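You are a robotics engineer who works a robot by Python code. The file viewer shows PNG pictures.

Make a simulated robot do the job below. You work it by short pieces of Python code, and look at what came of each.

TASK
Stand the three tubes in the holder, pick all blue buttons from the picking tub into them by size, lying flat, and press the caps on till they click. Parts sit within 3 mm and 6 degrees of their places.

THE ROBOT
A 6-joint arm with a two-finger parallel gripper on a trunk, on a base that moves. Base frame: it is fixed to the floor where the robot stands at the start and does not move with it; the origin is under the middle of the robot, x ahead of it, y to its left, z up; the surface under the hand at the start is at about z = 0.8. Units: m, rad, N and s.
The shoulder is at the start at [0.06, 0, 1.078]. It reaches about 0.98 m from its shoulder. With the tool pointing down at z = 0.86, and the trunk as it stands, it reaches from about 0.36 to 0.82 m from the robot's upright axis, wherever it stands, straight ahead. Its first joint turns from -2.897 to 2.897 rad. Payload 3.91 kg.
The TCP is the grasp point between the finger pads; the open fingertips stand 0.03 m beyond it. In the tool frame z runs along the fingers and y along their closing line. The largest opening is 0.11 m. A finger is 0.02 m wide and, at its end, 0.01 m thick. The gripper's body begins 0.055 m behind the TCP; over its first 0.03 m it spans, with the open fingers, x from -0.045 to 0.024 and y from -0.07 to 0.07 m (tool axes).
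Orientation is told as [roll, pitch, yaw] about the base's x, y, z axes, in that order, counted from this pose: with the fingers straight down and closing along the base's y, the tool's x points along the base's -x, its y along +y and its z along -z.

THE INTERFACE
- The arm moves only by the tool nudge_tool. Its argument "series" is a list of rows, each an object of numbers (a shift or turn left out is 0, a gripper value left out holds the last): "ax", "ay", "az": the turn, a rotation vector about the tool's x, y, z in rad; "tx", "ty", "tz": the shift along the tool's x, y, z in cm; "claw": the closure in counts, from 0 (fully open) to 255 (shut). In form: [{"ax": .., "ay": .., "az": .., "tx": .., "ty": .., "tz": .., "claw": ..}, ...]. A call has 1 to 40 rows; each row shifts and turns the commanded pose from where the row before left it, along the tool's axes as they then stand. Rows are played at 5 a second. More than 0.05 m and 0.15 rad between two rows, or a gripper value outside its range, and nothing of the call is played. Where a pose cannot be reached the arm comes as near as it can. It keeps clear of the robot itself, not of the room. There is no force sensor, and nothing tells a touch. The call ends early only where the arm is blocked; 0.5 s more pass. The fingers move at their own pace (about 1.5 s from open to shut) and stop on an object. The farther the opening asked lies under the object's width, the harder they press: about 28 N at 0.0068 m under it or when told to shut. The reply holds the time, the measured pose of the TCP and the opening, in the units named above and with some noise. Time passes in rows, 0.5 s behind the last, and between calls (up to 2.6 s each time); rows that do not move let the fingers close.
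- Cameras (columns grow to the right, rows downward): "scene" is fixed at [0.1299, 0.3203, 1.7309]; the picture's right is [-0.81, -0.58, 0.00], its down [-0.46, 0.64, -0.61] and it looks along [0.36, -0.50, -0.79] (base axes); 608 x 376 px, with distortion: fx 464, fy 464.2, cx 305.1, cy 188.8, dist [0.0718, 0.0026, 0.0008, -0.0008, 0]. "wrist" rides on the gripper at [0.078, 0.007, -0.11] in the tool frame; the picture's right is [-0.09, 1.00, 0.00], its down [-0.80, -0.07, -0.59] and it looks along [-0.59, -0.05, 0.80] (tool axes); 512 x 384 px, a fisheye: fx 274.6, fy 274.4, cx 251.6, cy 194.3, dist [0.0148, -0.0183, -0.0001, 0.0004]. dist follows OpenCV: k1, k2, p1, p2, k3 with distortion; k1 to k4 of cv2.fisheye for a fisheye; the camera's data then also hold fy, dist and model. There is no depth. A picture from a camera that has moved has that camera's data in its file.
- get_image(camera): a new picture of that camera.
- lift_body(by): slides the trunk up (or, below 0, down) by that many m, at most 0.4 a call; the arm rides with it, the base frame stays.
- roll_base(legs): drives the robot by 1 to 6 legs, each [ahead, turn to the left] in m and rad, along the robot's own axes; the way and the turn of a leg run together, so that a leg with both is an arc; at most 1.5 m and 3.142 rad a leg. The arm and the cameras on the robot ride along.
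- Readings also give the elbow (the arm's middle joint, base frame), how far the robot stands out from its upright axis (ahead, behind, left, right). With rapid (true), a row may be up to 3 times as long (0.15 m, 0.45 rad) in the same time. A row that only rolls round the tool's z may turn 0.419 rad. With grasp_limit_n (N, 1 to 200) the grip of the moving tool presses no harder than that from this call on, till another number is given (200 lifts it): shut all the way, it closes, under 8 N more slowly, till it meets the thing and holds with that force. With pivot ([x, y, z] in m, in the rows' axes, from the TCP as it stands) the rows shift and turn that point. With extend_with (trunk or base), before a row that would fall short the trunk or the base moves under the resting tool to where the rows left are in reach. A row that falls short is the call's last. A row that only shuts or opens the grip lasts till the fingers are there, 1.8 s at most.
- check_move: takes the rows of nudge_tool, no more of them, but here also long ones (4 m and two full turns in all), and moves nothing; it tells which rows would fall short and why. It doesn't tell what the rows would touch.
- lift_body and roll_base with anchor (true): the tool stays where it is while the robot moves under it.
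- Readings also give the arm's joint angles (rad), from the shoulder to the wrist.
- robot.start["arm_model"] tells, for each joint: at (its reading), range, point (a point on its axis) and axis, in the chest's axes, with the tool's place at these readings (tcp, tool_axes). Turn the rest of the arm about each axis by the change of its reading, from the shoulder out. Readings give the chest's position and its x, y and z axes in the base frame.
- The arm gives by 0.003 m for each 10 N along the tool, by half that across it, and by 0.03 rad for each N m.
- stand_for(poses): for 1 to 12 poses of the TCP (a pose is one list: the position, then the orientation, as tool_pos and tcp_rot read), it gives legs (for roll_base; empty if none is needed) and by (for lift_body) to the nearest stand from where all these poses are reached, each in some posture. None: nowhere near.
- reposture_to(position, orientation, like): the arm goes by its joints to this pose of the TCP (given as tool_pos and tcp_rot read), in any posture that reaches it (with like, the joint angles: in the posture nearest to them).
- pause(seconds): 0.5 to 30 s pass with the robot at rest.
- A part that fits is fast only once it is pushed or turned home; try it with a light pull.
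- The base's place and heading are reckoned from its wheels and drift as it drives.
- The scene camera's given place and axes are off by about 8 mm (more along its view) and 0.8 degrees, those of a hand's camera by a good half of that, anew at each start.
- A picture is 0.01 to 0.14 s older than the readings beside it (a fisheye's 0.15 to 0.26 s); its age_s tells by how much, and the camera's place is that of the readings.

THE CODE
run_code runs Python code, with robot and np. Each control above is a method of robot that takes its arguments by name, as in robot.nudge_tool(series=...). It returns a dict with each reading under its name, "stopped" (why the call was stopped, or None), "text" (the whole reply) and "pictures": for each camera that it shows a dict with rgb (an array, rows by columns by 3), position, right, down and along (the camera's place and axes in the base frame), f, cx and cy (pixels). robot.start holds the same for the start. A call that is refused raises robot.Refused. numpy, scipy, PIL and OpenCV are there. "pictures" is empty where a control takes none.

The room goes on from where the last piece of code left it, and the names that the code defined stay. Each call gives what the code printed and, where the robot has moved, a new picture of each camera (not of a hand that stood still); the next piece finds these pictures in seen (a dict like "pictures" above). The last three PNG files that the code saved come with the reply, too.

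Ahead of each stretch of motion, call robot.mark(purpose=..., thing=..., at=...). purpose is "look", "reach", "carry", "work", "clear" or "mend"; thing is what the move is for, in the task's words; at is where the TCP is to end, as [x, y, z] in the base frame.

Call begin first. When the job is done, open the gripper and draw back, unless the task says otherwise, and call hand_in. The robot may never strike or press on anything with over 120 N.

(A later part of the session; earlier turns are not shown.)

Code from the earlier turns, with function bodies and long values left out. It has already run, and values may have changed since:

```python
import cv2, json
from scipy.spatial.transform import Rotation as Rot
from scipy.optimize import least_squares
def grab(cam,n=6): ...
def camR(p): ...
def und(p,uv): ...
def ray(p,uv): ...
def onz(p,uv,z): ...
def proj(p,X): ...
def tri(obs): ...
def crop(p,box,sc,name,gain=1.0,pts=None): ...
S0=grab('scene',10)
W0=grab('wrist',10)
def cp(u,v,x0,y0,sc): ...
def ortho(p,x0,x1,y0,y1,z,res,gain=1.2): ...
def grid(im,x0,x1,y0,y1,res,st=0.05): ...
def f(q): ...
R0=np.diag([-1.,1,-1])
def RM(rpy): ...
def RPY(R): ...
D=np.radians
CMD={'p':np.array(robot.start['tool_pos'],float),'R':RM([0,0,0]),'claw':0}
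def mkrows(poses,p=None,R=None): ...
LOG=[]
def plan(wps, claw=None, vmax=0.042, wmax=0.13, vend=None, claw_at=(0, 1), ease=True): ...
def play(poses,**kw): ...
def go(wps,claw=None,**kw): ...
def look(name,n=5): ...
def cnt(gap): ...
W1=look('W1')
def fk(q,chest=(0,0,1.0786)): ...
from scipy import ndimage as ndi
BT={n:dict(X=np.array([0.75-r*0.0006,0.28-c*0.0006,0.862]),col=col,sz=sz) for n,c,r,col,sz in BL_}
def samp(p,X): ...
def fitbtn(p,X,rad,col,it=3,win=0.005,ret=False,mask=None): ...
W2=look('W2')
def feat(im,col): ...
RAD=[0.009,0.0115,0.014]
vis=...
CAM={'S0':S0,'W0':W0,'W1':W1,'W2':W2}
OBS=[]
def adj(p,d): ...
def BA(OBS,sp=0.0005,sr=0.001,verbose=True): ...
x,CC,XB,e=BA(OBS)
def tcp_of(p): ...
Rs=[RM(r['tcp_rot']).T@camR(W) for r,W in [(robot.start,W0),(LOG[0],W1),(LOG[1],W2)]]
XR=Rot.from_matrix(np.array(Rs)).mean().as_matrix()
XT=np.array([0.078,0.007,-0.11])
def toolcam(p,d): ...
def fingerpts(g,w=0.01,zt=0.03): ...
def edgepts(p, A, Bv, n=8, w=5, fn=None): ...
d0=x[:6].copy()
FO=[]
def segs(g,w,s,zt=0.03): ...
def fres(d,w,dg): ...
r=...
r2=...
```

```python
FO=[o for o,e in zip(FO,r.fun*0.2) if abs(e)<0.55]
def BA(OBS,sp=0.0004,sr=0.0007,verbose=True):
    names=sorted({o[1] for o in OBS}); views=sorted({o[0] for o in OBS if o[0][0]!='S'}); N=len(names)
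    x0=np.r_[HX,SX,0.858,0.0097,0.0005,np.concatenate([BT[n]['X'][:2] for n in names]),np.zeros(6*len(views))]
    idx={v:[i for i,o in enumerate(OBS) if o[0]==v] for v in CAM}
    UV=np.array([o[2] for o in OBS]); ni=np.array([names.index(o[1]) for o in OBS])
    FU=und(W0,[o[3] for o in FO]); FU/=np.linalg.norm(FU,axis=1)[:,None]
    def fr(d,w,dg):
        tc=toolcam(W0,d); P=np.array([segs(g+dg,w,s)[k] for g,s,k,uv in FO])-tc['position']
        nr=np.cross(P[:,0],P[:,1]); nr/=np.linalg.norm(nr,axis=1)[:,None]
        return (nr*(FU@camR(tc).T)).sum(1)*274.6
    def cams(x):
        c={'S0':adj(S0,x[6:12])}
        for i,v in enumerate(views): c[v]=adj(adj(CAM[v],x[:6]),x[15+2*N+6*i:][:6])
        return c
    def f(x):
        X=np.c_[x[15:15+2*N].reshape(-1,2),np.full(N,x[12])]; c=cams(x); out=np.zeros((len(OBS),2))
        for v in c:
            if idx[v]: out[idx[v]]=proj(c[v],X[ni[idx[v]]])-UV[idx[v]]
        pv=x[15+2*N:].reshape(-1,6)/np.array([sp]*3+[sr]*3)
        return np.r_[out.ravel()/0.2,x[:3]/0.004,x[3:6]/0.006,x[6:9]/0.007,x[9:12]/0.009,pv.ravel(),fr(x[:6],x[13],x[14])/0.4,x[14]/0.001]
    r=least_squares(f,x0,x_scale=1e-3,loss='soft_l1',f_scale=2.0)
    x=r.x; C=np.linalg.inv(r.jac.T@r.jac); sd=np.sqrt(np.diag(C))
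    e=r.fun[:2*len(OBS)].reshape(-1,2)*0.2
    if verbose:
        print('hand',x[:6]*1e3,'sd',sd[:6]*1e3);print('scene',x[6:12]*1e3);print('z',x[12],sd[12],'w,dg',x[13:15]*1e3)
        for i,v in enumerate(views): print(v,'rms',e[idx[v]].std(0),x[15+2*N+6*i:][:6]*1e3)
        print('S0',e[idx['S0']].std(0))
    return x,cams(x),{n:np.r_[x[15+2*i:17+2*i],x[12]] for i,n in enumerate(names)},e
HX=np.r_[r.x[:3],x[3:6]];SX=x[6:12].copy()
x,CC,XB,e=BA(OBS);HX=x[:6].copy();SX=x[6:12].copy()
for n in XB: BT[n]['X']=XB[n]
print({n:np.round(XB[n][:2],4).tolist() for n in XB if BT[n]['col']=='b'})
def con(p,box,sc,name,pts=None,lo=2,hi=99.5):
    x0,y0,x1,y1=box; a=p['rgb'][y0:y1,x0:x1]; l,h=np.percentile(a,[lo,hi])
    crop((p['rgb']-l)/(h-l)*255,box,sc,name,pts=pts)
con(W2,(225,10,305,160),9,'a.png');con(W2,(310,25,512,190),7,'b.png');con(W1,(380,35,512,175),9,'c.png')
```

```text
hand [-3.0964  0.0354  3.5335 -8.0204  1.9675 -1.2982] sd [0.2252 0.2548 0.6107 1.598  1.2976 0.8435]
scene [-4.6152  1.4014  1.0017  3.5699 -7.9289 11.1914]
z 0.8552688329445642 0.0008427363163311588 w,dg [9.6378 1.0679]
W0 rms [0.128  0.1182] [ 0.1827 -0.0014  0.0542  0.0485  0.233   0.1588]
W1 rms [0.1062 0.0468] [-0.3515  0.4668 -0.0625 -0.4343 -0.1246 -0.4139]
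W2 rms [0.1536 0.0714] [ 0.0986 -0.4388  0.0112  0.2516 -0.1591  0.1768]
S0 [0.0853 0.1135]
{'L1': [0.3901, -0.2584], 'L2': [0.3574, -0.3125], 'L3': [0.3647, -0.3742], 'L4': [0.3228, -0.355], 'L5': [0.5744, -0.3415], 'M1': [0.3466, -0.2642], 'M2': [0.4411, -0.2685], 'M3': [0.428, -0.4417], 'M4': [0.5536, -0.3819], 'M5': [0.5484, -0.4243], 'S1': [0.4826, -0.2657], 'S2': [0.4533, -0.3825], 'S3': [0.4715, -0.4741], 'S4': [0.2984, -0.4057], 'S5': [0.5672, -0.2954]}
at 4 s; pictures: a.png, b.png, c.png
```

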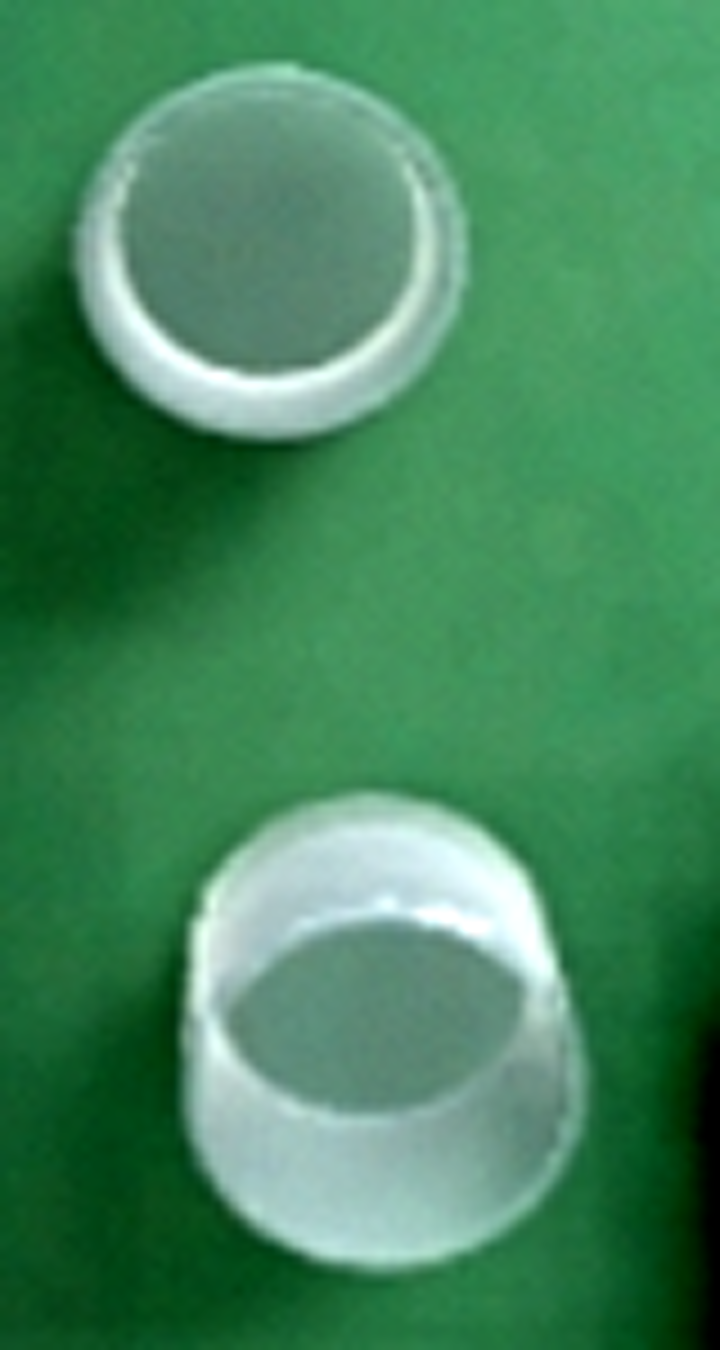

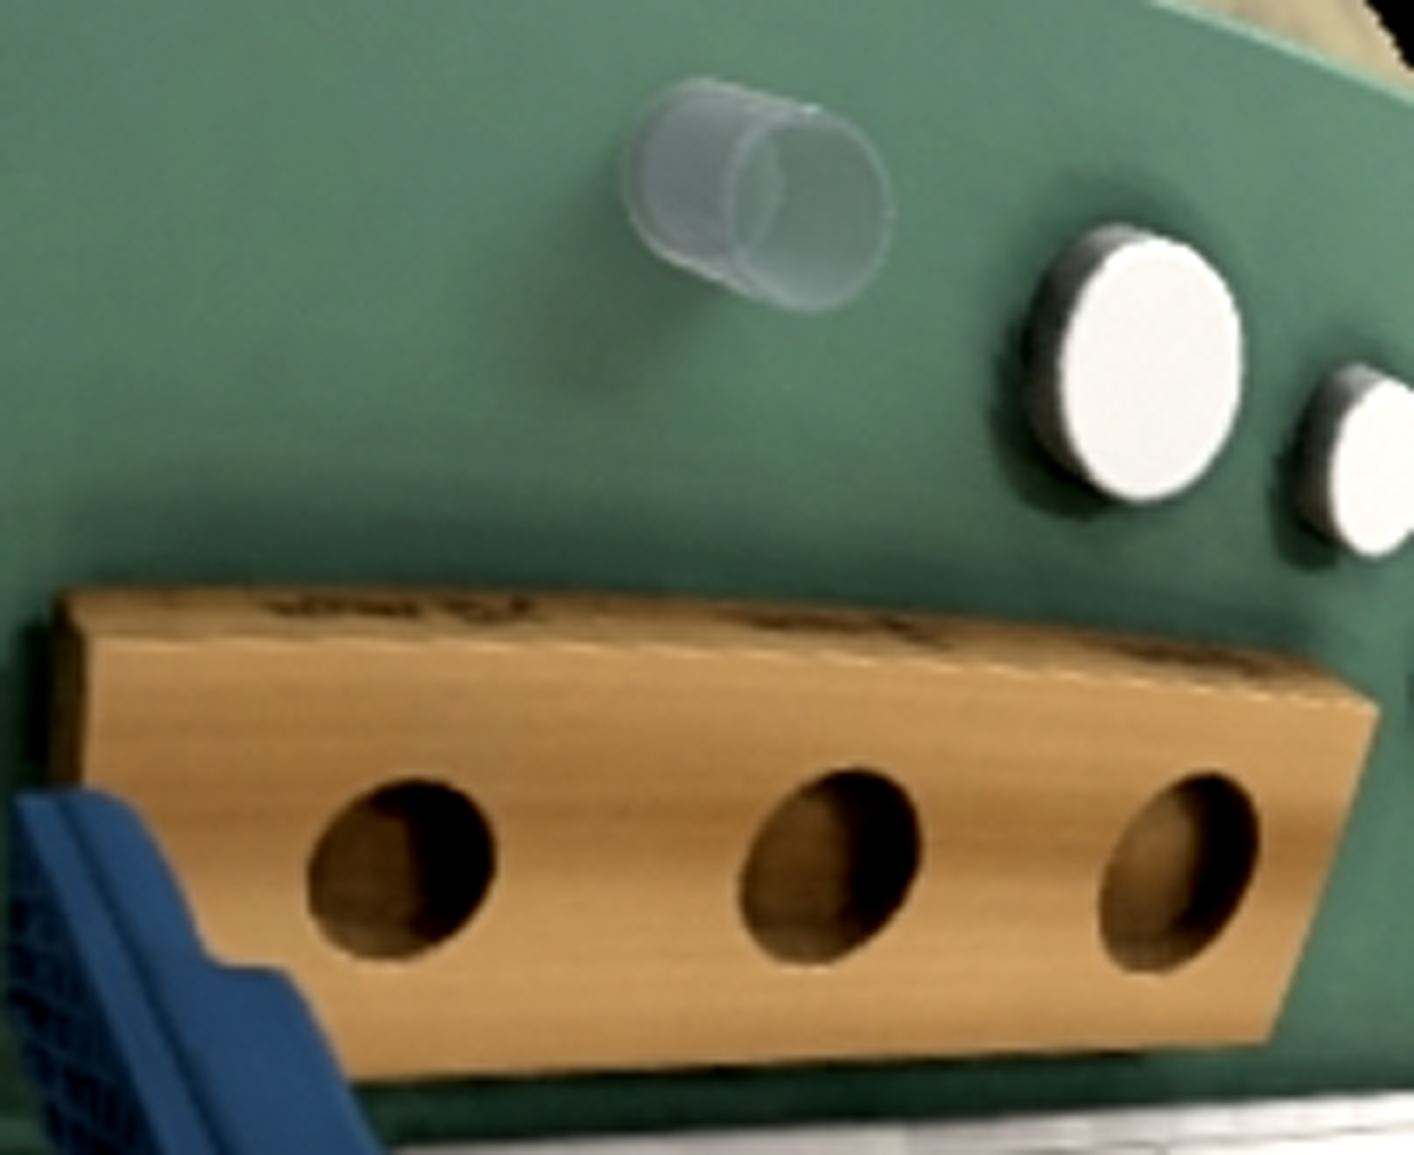

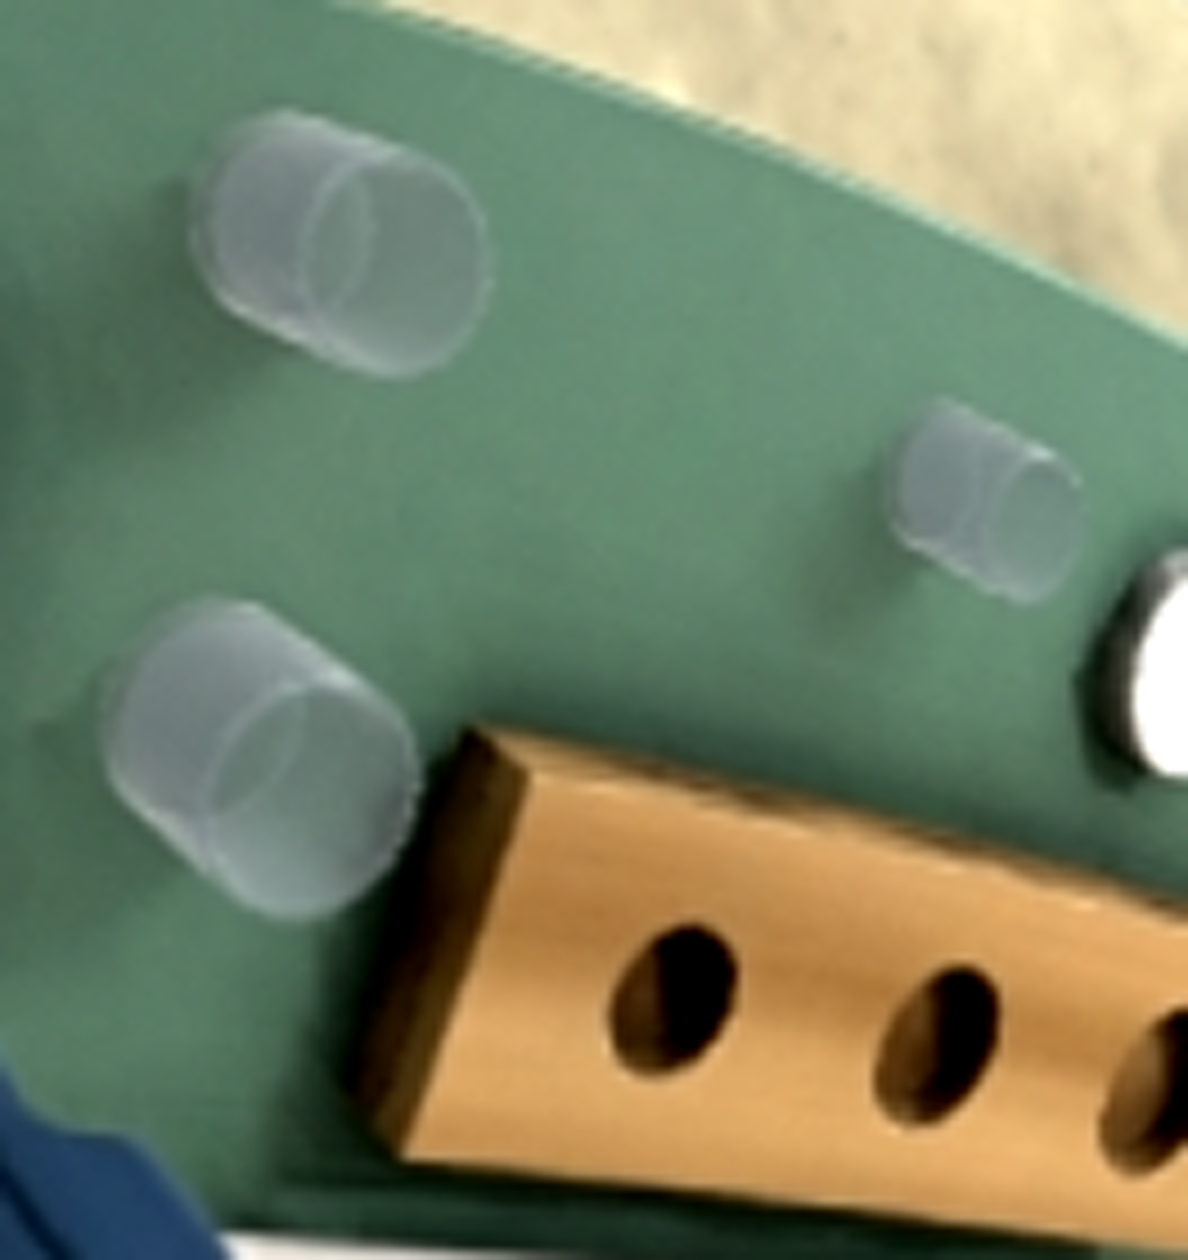

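```python
def circ(c,z,r,th): return np.c_[c[0]+r*np.cos(th),c[1]+r*np.sin(th),np.full(len(th),z)]
def arc_edges(p,c,z,r,th,fn,w=3,sign=-1,sig=1.5):
    a=proj(p,circ(c,z,r,th)); t=proj(p,circ(c,z,r,th+0.01))-a; o=proj(p,circ(c,z,r+0.001,th))-a
    nr=np.c_[-t[:,1],t[:,0]]; nr/=np.linalg.norm(nr,axis=1)[:,None]; nr*=np.sign((nr*o).sum(1))[:,None]
    ss=np.linspace(-w,w,int(8*w)+1); pts=(a[:,None,:]+ss[None,:,None]*nr[:,None,:]).astype(np.float32)
    im=cv2.remap(np.asarray(p['rgb'],np.float32),pts[...,0],pts[...,1],cv2.INTER_CUBIC); F=fn(im)
    G=ndi.gaussian_filter1d(F,sig,axis=1,order=1,mode='nearest'); G=np.abs(G) if sign==0 else sign*G
    j=np.clip(G.argmax(1),1,len(ss)-2); ii=np.arange(len(th)); A,Bq,C=G[ii,j-1],G[ii,j],G[ii,j+1]
    dj=np.clip((A-C)/(2*(A-2*Bq+C)-1e-9),-1,1); uv=a+(ss[j]+dj*(ss[1]-ss[0]))[:,None]*nr
    ok=(Bq>0.3*np.percentile(Bq,75))&(j>1)&(j<len(ss)-2)&(uv[:,0]>1)&(uv[:,0]<p['rgb'].shape[1]-2)&(uv[:,1]>1)
    return uv[ok],nr[ok],th[ok]
def fitarcs(specs,q0,model,prior=None,ws=(5,3,2,2)):
    # specs: (cam,key,th-function,fn,sign); model(q,key)->(c,z,r)
    q=np.array(q0,float)
    for w in ws:
        E=[]
        for p,key,thf,fn,sign in specs:
            c,z,r=model(q,key); ph=np.arctan2(c[1]-p['position'][1],c[0]-p['position'][0])
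            E.append((p,key)+arc_edges(p,c,z,r,thf(ph),fn,w if p['model']=='fisheye' else max(1.5,w*0.6),sign))
        def f(q):
            out=[((proj(p,circ(*model(q,key),th))-uv)*nr).sum(1) for p,key,uv,nr,th in E if len(th)]
            return np.r_[np.concatenate(out)/0.25,prior(q) if prior else []]
        r=least_squares(f,q,x_scale=1e-3,loss='cauchy'); q=r.x
    return q,float(np.median(np.abs(r.fun))*0.25),E
far=lambda ph:ph+np.linspace(-1.45,1.45,30); near=lambda ph:ph+np.pi+np.linspace(-1.4,1.4,30); full=lambda ph:ph+np.linspace(0,2*np.pi,60,endpoint=False)
ftube=lambda im:im[...,0]*0.5+im[...,2]*0.5-0.35*im[...,1]
fY=lambda im:feat(im,'w')
cyl=lambda q,k:(q[:2],q[2] if k=='b' else q[3],q[4])
TUBE={}
for n,a,rr in [('L',(1020,228),.017),('M',(1154,356),.0145),('S',(824,549),.012)]:
    c=onz(CC['S0'],cp(*a,160,195,6),0.85)[0]
    sp=[(CC[v],k,t,ftube,-1) for v in('S0','W1','W2') for k,t in(('t',far),('b',near))]
    q,e,E=fitarcs(sp,[c[0],c[1],0.85,0.88,rr],cyl); TUBE[n]=q; print('tube',n,q,e)
HOLE={}
for n,a,rr in [('L',(420,490),.018),('M',(607,374),.0155),('S',(771,272),.013)]:
    c=onz(CC['S0'],cp(*a,160,195,6),0.87)[0]
    sp=[(CC[v],'t',full,fY,1) for v in('S0','W1','W2')]
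    q,e,E=fitarcs(sp,[c[0],c[1],0.87,rr],lambda q,k:(q[:2],q[2],q[3])); HOLE[n]=q; print('hole',n,q,e)
CAP={}
for n,a,rr,vs in [('L',(602,636),.02,('S0','W2')),('M',(228,758),.0175,('S0','W0')),('S',(431,726),.015,('S0','W2'))]:
    c=onz(CC['S0'],cp(*a,160,195,6),0.86)[0]
    sp=[(CC[v],'t',full,fY,-1) for v in vs]
    q,e,E=fitarcs(sp,[c[0],c[1],0.86,rr],lambda q,k:(q[:2],q[2],q[3])); CAP[n]=q; print('cap',n,q,e)
th=np.linspace(0,2*np.pi,40)
def allpts(p): return np.vstack([proj(p,circ(q[:2],z,q[4],th)) for q in TUBE.values() for z in q[2:4]]+[proj(p,circ(q[:2],z,q[3],th)) for q in HOLE.values() for z in(q[2],q[2]-0.012)]+[proj(p,circ(q[:2],z,q[3],th)) for q in CAP.values() for z in (q[2],0.85)])
con(W2,(225,10,305,160),9,'a.png',allpts(CC['W2']));con(W2,(310,25,512,190),7,'b.png',allpts(CC['W2']))
for k,(a,b) in {'top':((90,638),(533,772)),'bot':((58,592),(470,722))}.items(): print(k,tri([(CC['W2'],cp(*a,310,25,7)),(CC['W1'],cp(*b,380,35,9))]))
```

```text
tube L [ 0.4245 -0.157   0.8513  0.8818  0.0179] 0.1501094790345394
tube M [ 0.3534 -0.1384  0.855   0.8787  0.0154] 0.18098740967836016
tube S [ 0.4049 -0.0091  0.8543  0.8765  0.013 ] 0.25692044105502204
hole L [0.5256 0.0585 0.8712 0.0185] 0.11430270035297983
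hole M [ 0.5019 -0.0124  0.8705  0.016 ] 0.14148422068311034
hole S [ 0.48   -0.0786  0.8693  0.0135] 0.18405406808376673
cap L [0.4448 0.0612 0.8604 0.02  ] 0.16238442647083126
cap M [0.5186 0.1619 0.8596 0.0175] 0.12640275696521186
cap S [0.4706 0.1169 0.8612 0.0151] 0.10674871687441906
top (array([ 0.4347, -0.1101,  0.8682]), [array([0.1, 0.3]), array([-0. , -0.2])])
bot (array([ 0.4345, -0.1103,  0.8504]), [array([-0. , -0.3]), array([0. , 0.2])])
at 4 s; pictures: a.png, b.png
```

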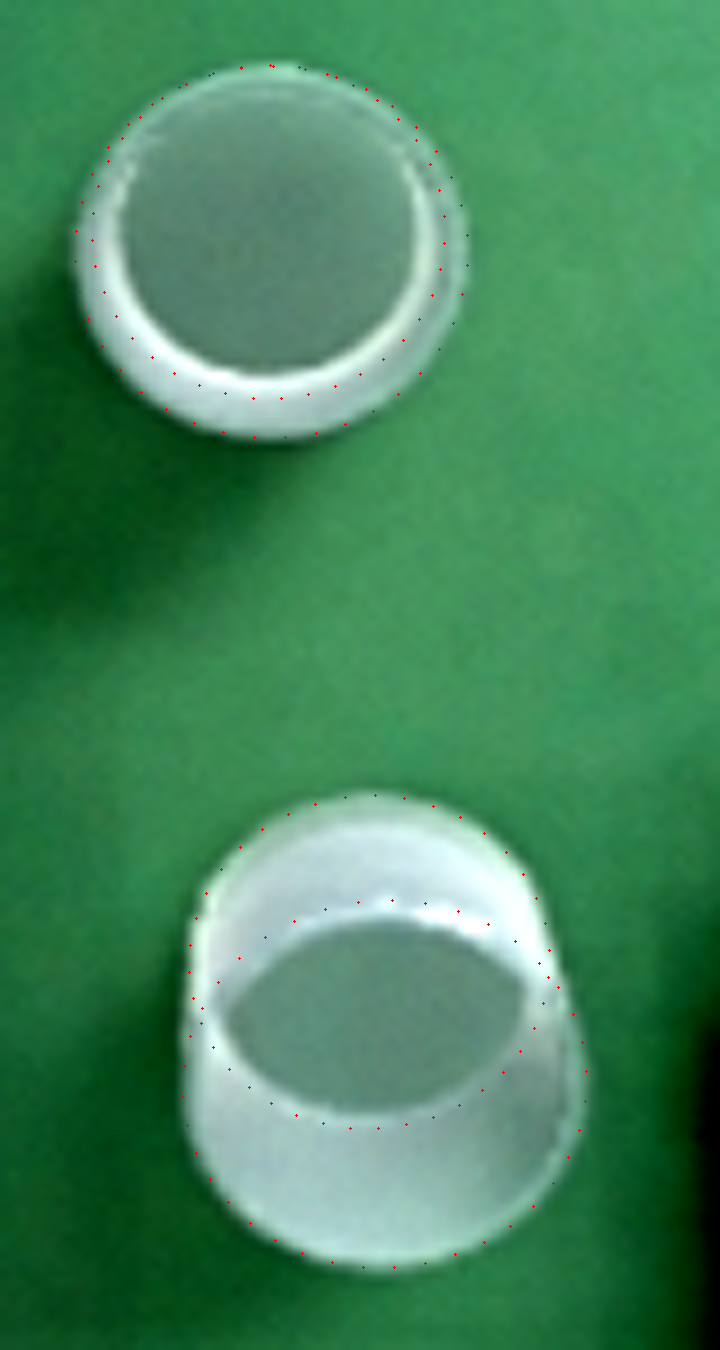

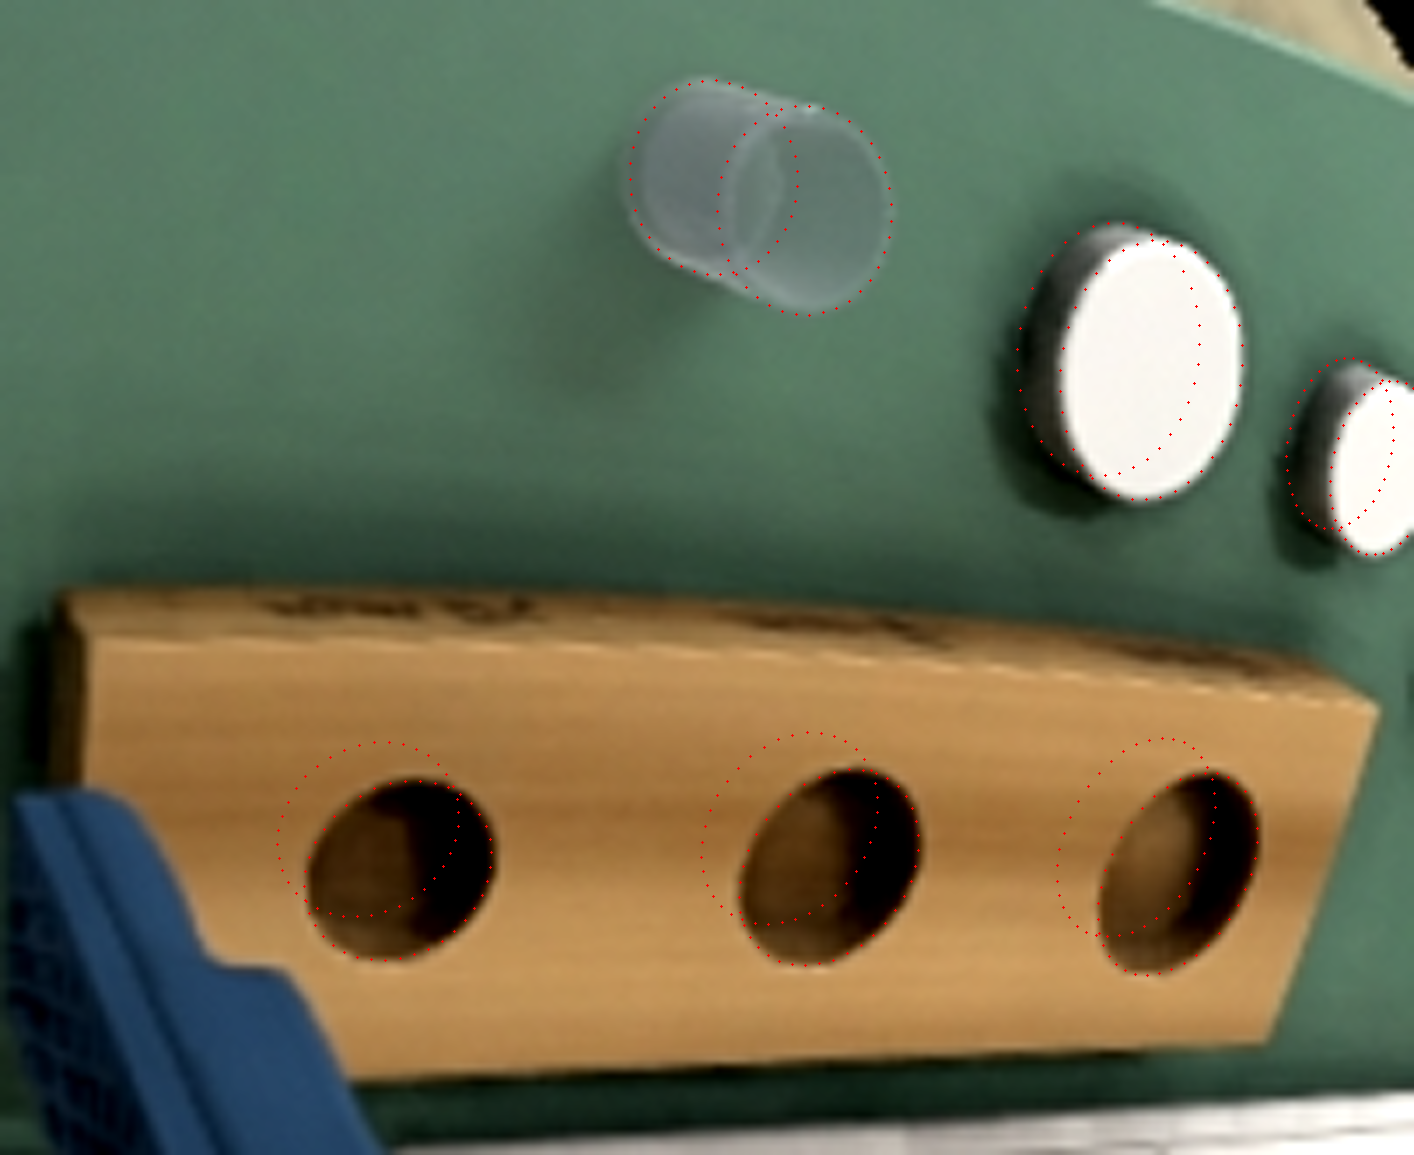

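```python
CMD['p']=CMD['p']+np.array([0.001,0.0005,0.0017])
ZT=0.8505
def cal(p): 
    q=adj(p,HX); return q
def tip(p):
    t,R=tcp_of(p); return t+R[:,2]*0.03,R
def state(p):
    t,R=tip(p); c=p['cmd_p']+p['cmd_R'][:,2]*0.03
    print(p['name'],'tip',t,'dev mm',np.round((t-c)*1e3,2),'rpy',RPY(R))
robot.mark(purpose='reach',thing='large tube',at=[0.4245,-0.157,0.8995])
r=go([((0.4235,-0.1572,0.935),-18),((0.4245,-0.157,0.8995),-18)],claw=cnt(0.05),vmax=0.03)
W3=look('W3'); state(W3)
con(W3,(170,90,350,250),7,'a.png',allpts(cal(W3)))
```

```text
t=5.5 n=4 pos [ 0.4234 -0.1571  0.8959] err mm [-1.1 -0.1 -3.6] rot [-0.002, -0.006, -0.314] gap 0.0498 chest z 1.0786  
W3 tip [ 0.4225 -0.159   0.8673] dev mm [-1.97 -1.99 -2.24] rpy [-0.002  -0.0057 -0.313 ]
at 6 s; pictures: scene, wrist, a.png
```

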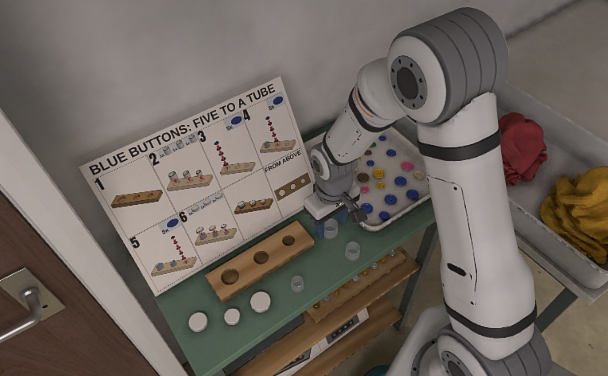

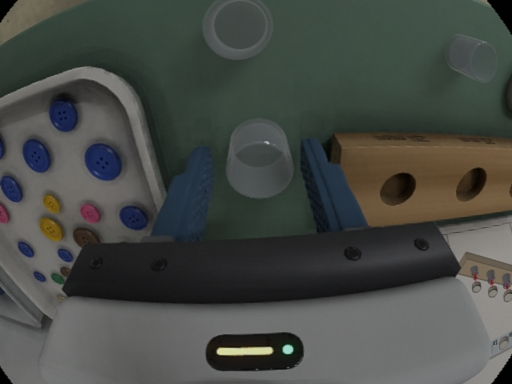

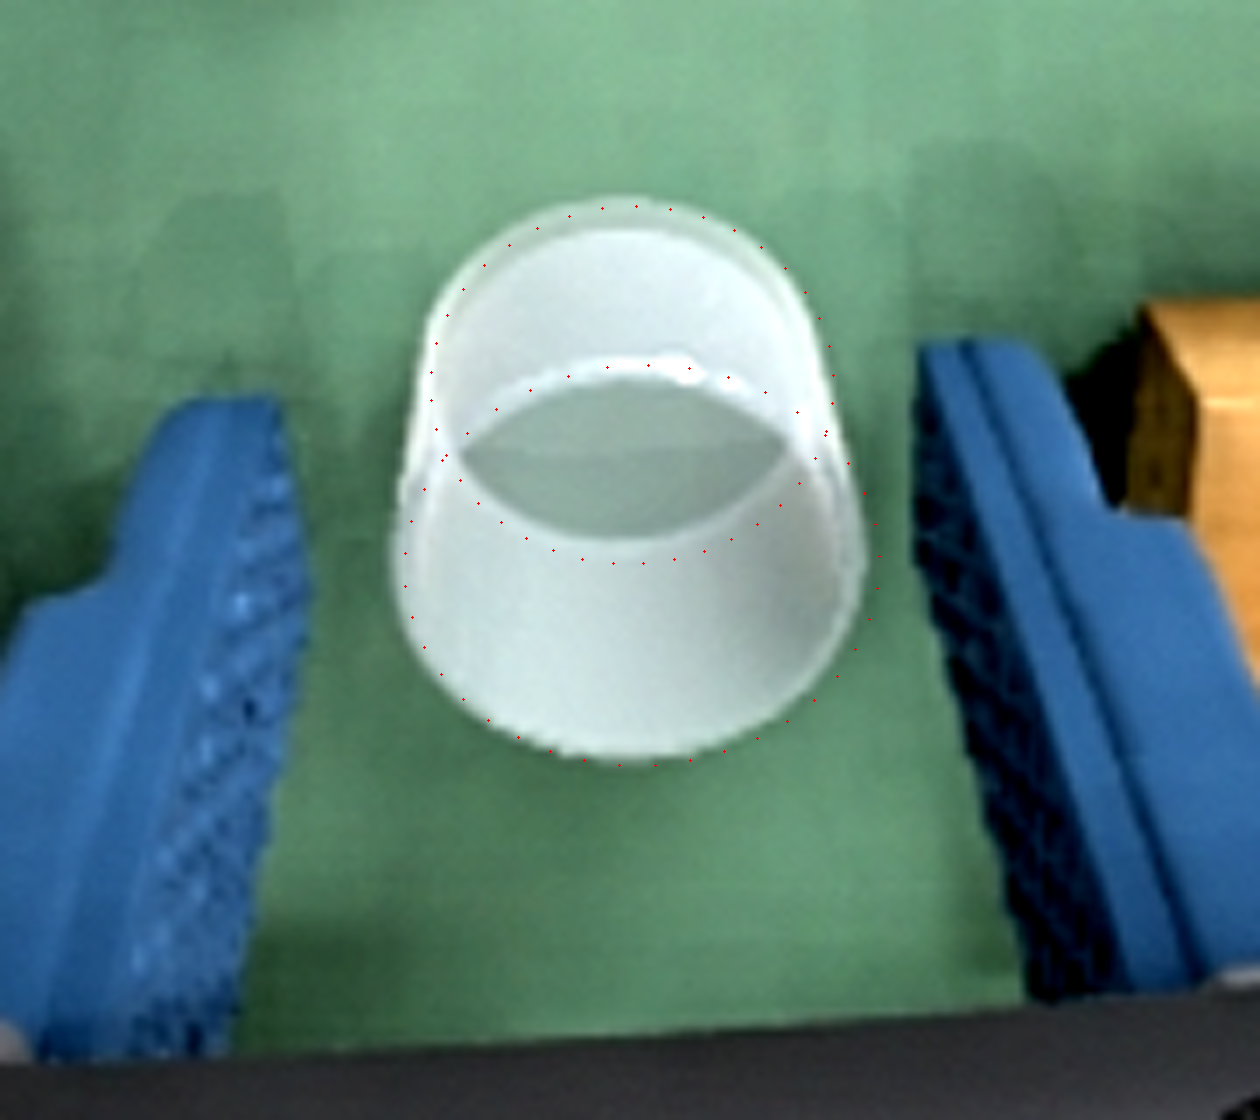

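```python
LM={n:dict(X=b['X'].copy(),r=RAD[b['sz']],col=b['col'],g=0) for n,b in BT.items()}
for n,q in HOLE.items(): LM['h'+n]=dict(X=np.r_[q[:2],0.870],r=q[3],col='k',g=1)
for n,q in CAP.items(): LM['k'+n]=dict(X=np.r_[q[:2],0.860],r=q[3],col='w',g=2)
GONE=set()
def handmask(p,gap,held=0.0):
    tc=toolcam(p,HX); m=np.zeros((384,512),np.uint8)
    for s in(-1,1):
        P=[[a,s*(gap/2+b),z] for a,b,z in [(-.0105,0,.0305),(.0105,0,.0305),(.0105,.0105,.0305),(-.0105,.0105,.0305),(.0105,.016,.01),(.0105,.018,-.056),(-.0105,0,-.056),(.0105,0,-.056),(.0105,.018,-.02)]]
        cv2.fillConvexPoly(m,cv2.convexHull(proj(tc,P).astype(np.int32)),1)
    if held:
        th=np.linspace(0,6.28,20);P=np.vstack([circ((0,0),z,gap/2+0.002,th) for z in(0.03+held,0.015)])
        cv2.fillConvexPoly(m,cv2.convexHull(proj(tc,P).astype(np.int32)),1)
    cv2.fillPoly(m,[np.array([[40,384],[60,280],[78,236],[250,237],[420,221],[445,218],[475,280],[512,384]])],1)
    yy,xx=np.mgrid[:384,:512]; m[np.hypot(xx-251.6,yy-194.3)>292]=1
    m[:2]=1;m[:,:2]=1;m[:,-2:]=1
    return cv2.dilate(m,np.ones((3,3),np.uint8))
def measure(p,c,gap=None,held=0,names=None,win=0.004):
    m=handmask(p,gap,held) if gap is not None else np.zeros(p['rgb'].shape[:2],np.uint8); out={}; th=np.linspace(0,6.28,24); H,Wd=m.shape
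    for n,l in LM.items():
        if n in GONE or (names is not None and n not in names): continue
        if (l['X']-c['position'])@c['along']<0.03: continue
        uv=np.round(proj(c,circ(l['X'],l['X'][2],l['r']+0.001,th))).astype(int)
        if uv.min()<0 or uv[:,0].max()>=Wd or uv[:,1].max()>=H or m[uv[:,1],uv[:,0]].any(): continue
        a=fitbtn(c,l['X'],l['r'],l['col'],win=win)
        if a and abs(a['r']-a['e']/2-l['r'])<0.001 and a['n']>=28 and np.linalg.norm(a['X']-l['X'])<0.005: out[n]=a['uv']
    return out
OB={}
OB['S0']=measure(S0,CC['S0'],names=[n for n in LM if n not in('S5','S1','M1')])
for v,g in(('W0',.11),('W1',.11),('W2',.062)): OB[v]=measure(CAM[v],CC[v],g)
CAM['W3']=W3; OB['W3']=measure(W3,cal(W3),0.05)
from scipy.sparse import lil_matrix
def BA2(sp=0.0007,sr=0.0012,verbose=True):
    global HX,SX
    names=sorted({n for o in OB.values() for n in o}); views=[v for v in OB if v[0]!='S']; N=len(names)
    gz=[np.mean([l['X'][2] for l in LM.values() if l['g']==g]) for g in range(3)]; G=np.array([LM[n]['g'] for n in names])
    x0=np.r_[HX,SX,gz,0.0097,0.0008,np.concatenate([LM[n]['X'][:2] for n in names]),np.zeros(6*len(views))]
    ix={v:np.array([names.index(n) for n in o],int) for v,o in OB.items()}; UV={v:np.array(list(o.values())).reshape(-1,2) for v,o in OB.items()}
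    FU=und(W0,[o[3] for o in FO]); FU/=np.linalg.norm(FU,axis=1)[:,None]
    from functools import lru_cache
    @lru_cache(16)
    def FP(w,dg): return np.array([segs(g+dg,w,s)[k] for g,s,k,uv in FO])
    def fr(d,w,dg):
        tc=toolcam(W0,d); P=FP(w,dg)-tc['position']
        nr=np.cross(P[:,0],P[:,1]); nr/=np.linalg.norm(nr,axis=1)[:,None]
        return (nr*(FU@camR(tc).T)).sum(1)*274.6
    def cams(x):
        c={'S0':adj(S0,x[6:12])}
        for i,v in enumerate(views): c[v]=adj(adj(CAM[v],x[17+2*N+6*i:][:6]),x[:6])
        return c
    def ee(x):
        X=np.c_[x[17:17+2*N].reshape(-1,2),x[12:15][G]]; c=cams(x)
        return {v:proj(c[v],X[ix[v]])-UV[v] for v in OB}
    def f(x):
        pv=x[17+2*N:].reshape(-1,6)/np.array([sp]*3+[sr]*3)
        return np.r_[np.concatenate([e.ravel() for e in ee(x).values()])/0.2,x[:3]/0.004,x[3:6]/0.006,x[6:9]/0.007,x[9:12]/0.009,pv.ravel(),fr(x[:6],x[15],x[16])/0.4,x[16]/0.001]
    r=least_squares(f,x0,x_scale=1e-3,loss='soft_l1',f_scale=2.0,max_nfev=25)
    x=r.x; sd=np.sqrt(np.diag(np.linalg.inv(r.jac.T@r.jac))); E=ee(x)
    HX=x[:6].copy();SX=x[6:12].copy()
    for i,n in enumerate(names): LM[n]['X']=np.r_[x[17+2*i:19+2*i],x[12+G[i]]]
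    for i,v in enumerate(views): CAM[v]['dv']=x[17+2*N+6*i:][:6].copy()
    if verbose:
        print('hand',x[:6]*1e3,'sd',sd[:6]*1e3);print('scene',x[6:12]*1e3);print('z',x[12:15],sd[12:15],'w,dg',x[15:17]*1e3)
        for v in OB: print(v,len(E[v]),'rms',E[v].std(0),CAM[v].get('dv',np.zeros(1))*1e3,[(n,np.round(e,1).tolist()) for n,e in zip(OB[v],E[v]) if np.abs(e).max()>0.6])
    return cams(x)
CC=BA2()
def tipv(p): return tip(adj(p,p['dv']))
for v in ('W1','W2','W3'):
    W=CAM[v]; t,R=tipv(W); rd=W['read']; pf,Rf=fk(rd['joint angles'],rd['chest position']); Rr=RM(rd['tcp_rot'])
    print(v,t,RPY(R),'cam',(tip(W)[0]-t)*1e3,'read',(rd['tool_pos']+Rr[:,2]*.03-t)*1e3,'fk',(pf+Rf[:,2]*.03-t)*1e3,'cmd',(W['cmd_p']+W['cmd_R'][:,2]*.03-t)*1e3)
for n,q in TUBE.items():
    sp=[(CC[v],k,t,ftube,-1) for v in('S0','W1','W2','W3') for k,t in(('t',far),('b',near))]
    q,e,E=fitarcs(sp,q,cyl,prior=lambda q:[(q[2]-0.851)/0.0001],ws=(3,2,2)); TUBE[n]=q; print('tube',n,q,e)
print({n:LM[n]['X'] for n in LM if n[0] in 'hk'})
```

```text
hand [-2.9655  0.3344  3.568  -6.0095  1.1971 -1.5599] sd [0.2767 0.294  0.6129 1.8784 1.6081 0.8691]
scene [-3.8652  1.983   0.8857  3.9038 -7.7934 10.4089]
z [0.8556 0.8699 0.8942] [    0.0009     0.001  26551.6747] w,dg [9.6445 1.062 ]
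S0 24 rms [0.0574 0.0744] [0.] []
W0 5 rms [0.0899 0.1571] [ 0.33    0.2712  0.1232 -0.2526  0.4148  0.3427] []
W1 29 rms [0.0959 0.0417] [-0.6933  0.4399 -0.8223 -0.3649  0.3757 -0.5298] []
W2 17 rms [0.1336 0.0691] [-0.1618 -0.9086  0.3632  0.2347 -1.6697 -0.5485] []
W3 7 rms [0.0627 0.0648] [0.3672 0.1097 0.2398 0.0955 0.3928 0.3508] []
W1 [ 0.3447 -0.334   1.0228] [-0.0025  0.0047 -0.2081] cam [ 0.2623  0.5913 -0.9532] read [-0.0012  2.3345 -0.479 ] fk [0.6292 1.8584 0.7226] cmd [ 0.2641 -1.0082 -2.7795]
W2 [ 0.409  -0.1619  0.9459] [-0.0034 -0.0053 -0.3125] cam [0.6716 0.193  0.8524] read [ 0.8514  0.4526 -0.3008] fk [-0.6652  1.0257  1.0898] cmd [-1.0012 -0.1347 -0.9014]
W3 [ 0.4229 -0.1587  0.8671] [-0.0014 -0.0056 -0.313 ] cam [-0.3709 -0.3171  0.1345] read [ 0.6509  1.4556 -1.2208] fk [-0.2016  1.34    1.5999] cmd [1.5982 1.6683 2.3786]
tube L [ 0.4236 -0.1573  0.851   0.8823  0.0178] 0.1400395642858074
tube M [ 0.3527 -0.1387  0.851   0.8793  0.0153] 0.234896717793446
tube S [ 0.4043 -0.0096  0.8553  0.8762  0.0129] 0.17850533933586943
{'hL': array([0.5252, 0.058 , 0.8699]), 'hM': array([ 0.5011, -0.013 ,  0.8699]), 'hS': array([ 0.4786, -0.0793,  0.8699]), 'kL': array([0.4276, 0.0303, 0.8942]), 'kM': array([0.5186, 0.1619, 0.86  ]), 'kS': array([0.4706, 0.1169, 0.86  ])}
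at 6 s; pictures: none, as the robot has not moved
```

```python
for n,q in CAP.items(): LM['k'+n]['X']=np.r_[q[:2]-[0.0005,0.0005],0.8605]
for o in OB.values():
    for n in [n for n in o if n[0]=='k']: del o[n]
GONE|={'kL','kM','kS'}
def locate(p,gap,held=0,verbose=True):
    d=np.zeros(6); c=cal(p)
    for k in range(2):
        o=measure(p,c,gap,held,win=0.004 if k==0 else 0.003)
        if not o: break
        X=np.array([LM[n]['X'] for n in o]); UV=np.array(list(o.values()))
        r=least_squares(lambda d:np.r_[((proj(adj(adj(p,d),HX),X)-UV)/0.15).ravel(),d[:3]/0.0007,d[3:]/0.001],d,x_scale=1e-3,loss='soft_l1',f_scale=2); d=r.x; c=adj(adj(p,d),HX)
    p['dv']=d; p['obs']=o; p['c']=c; t,R=tipv(p); p['tip']=t; p['Rt']=R
    rd=p['read']; pf,Rf=fk(rd['joint angles'],rd['chest position']); p['fk']=pf+Rf[:,2]*.03; p['dev']=t-(p['cmd_p']+p['cmd_R'][:,2]*.03)
    if verbose: print(p['name'],'tip',t,'rpy',RPY(R),'n',len(o),'rms %.2f'%(r.fun[:2*len(o)].std()*.15 if o else -1),'| tip-cmd',np.round(p['dev']*1e3,1),'tip-cam',np.round((t-tip(p)[0])*1e3,1),'tip-fk',np.round((t-p['fk'])*1e3,1))
    return c
Ry=lambda y:RM([0,0,D(y)])
pg=CMD['p']+np.array([0.0006,0.0012,0.003])
r=play([(pg,Ry(-18),cnt(0.042)),(pg,Ry(-18),255)],grasp_limit_n=15)
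W4=look('W4'); c=locate(W4,r['finger_gap'],0.02)
con(W4,(170,90,350,250),7,'a.png',allpts(c))
```

```text
t=6.7 n=2 pos [ 0.424  -0.1569  0.9025] err mm [-1.1 -1.1  0. ] rot [-0.001, 0.001, -0.312] gap 0.0346 chest z 1.0786  
W4 tip [ 0.4232 -0.1566  0.8722] rpy [ 0.0001 -0.001  -0.3131] n 8 rms 0.07 | tip-cmd [-1.9 -0.8 -0.3] tip-cam [-0.3  0.4 -0.8] tip-fk [-0.1 -0.9 -1.1]
at 7 s; pictures: scene, wrist, a.png
```

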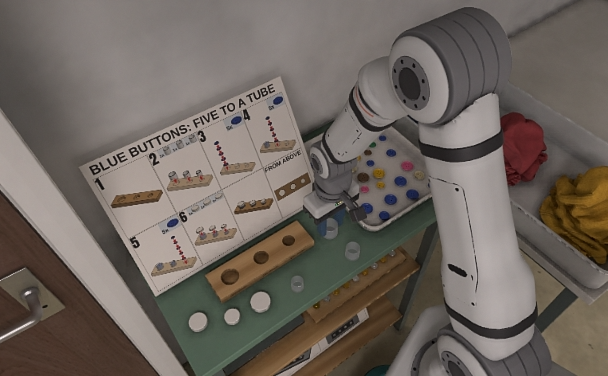

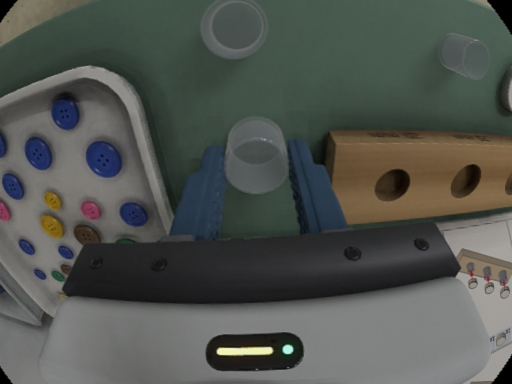

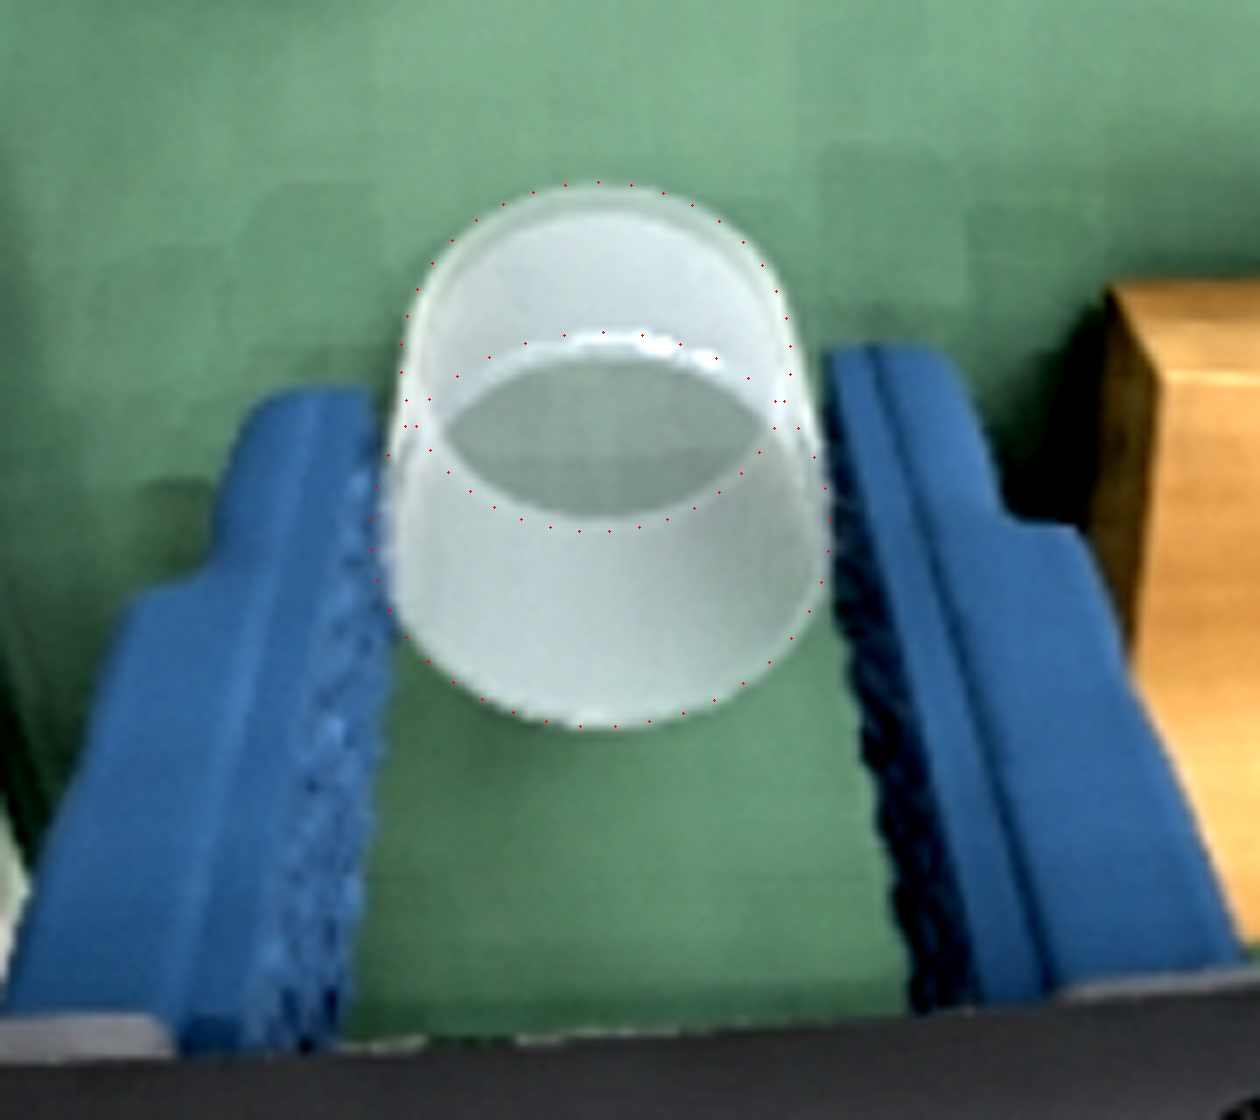

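```python
def held_tube(p,q0,show=None):
    tc=dict(toolcam(p,HX)); 
    # flip to a z-up tool frame at the fingertips (x=-tool x, y=tool y)
    F=R0; tc['position']=F@(tc['position']-[0,0,0.03]); tc['right'],tc['down'],tc['along']=(F@camR(tc)).T
    return tc
tc=held_tube(W4,None)
def fit_held(p,n,zb,fn=ftube,sign=-1):
    tc=held_tube(p,None); h=TH[n]; r=TR[n]
    sp=[(tc,'t',lambda ph:ph+np.linspace(-1.0,1.0,30),fn,sign),(tc,'b',lambda ph:ph+np.pi+np.linspace(-1.3,1.3,30),fn,sign)]
    q,e,E=fitarcs(sp,[0,0,zb,zb+h,r],cyl,prior=lambda q:[(q[2]-zb)/0.0002,(q[3]-zb-h)/0.001],ws=(4,3,2)); return q,e,tc
TH={'L':0.0313,'M':0.0285,'S':0.026};TR={'L':0.0178,'M':0.0153,'S':0.0128}
qh,e,tc=fit_held(W4,'L',0.851-W4['tip'][2]); print(qh*1e3,e)
hL=LM['hL']['X']
robot.mark(purpose='carry',thing='large tube',at=[hL[0],hL[1],0.906])
p0=CMD['p'].copy()
r=go([(p0+[0.002,0.004,0.04],-18),((0.475,-0.05,0.955),-18),((hL[0],hL[1]-0.002,0.945),-18),((hL[0]+0.001,hL[1]+0.001,0.928),-18)],vmax=0.04)
W5=look('W5'); c=locate(W5,r['finger_gap'],0.022)
con(W5,(170,70,350,230),7,'a.png',proj(c,circ(hL,hL[2],0.0185,th)))
```

```text
[  0.8623  -0.141  -21.145    9.6998  17.9216] 0.09935423150487224
t=9.0 n=9 pos [0.5262 0.0617 0.9263] err mm [ 0.   2.7 -1.7] rot [-0.001, 0.001, -0.31] gap 0.0346 chest z 1.0786  
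W5 tip [0.5263 0.0595 0.8986] rpy [-0.0014 -0.0007 -0.3129] n 2 rms 0.05 | tip-cmd [0.1 0.5 0.6] tip-cam [-0.7 -1.8  1. ] tip-fk [-0.5 -1.8 -0. ]
at 9 s; pictures: scene, wrist, a.png
```

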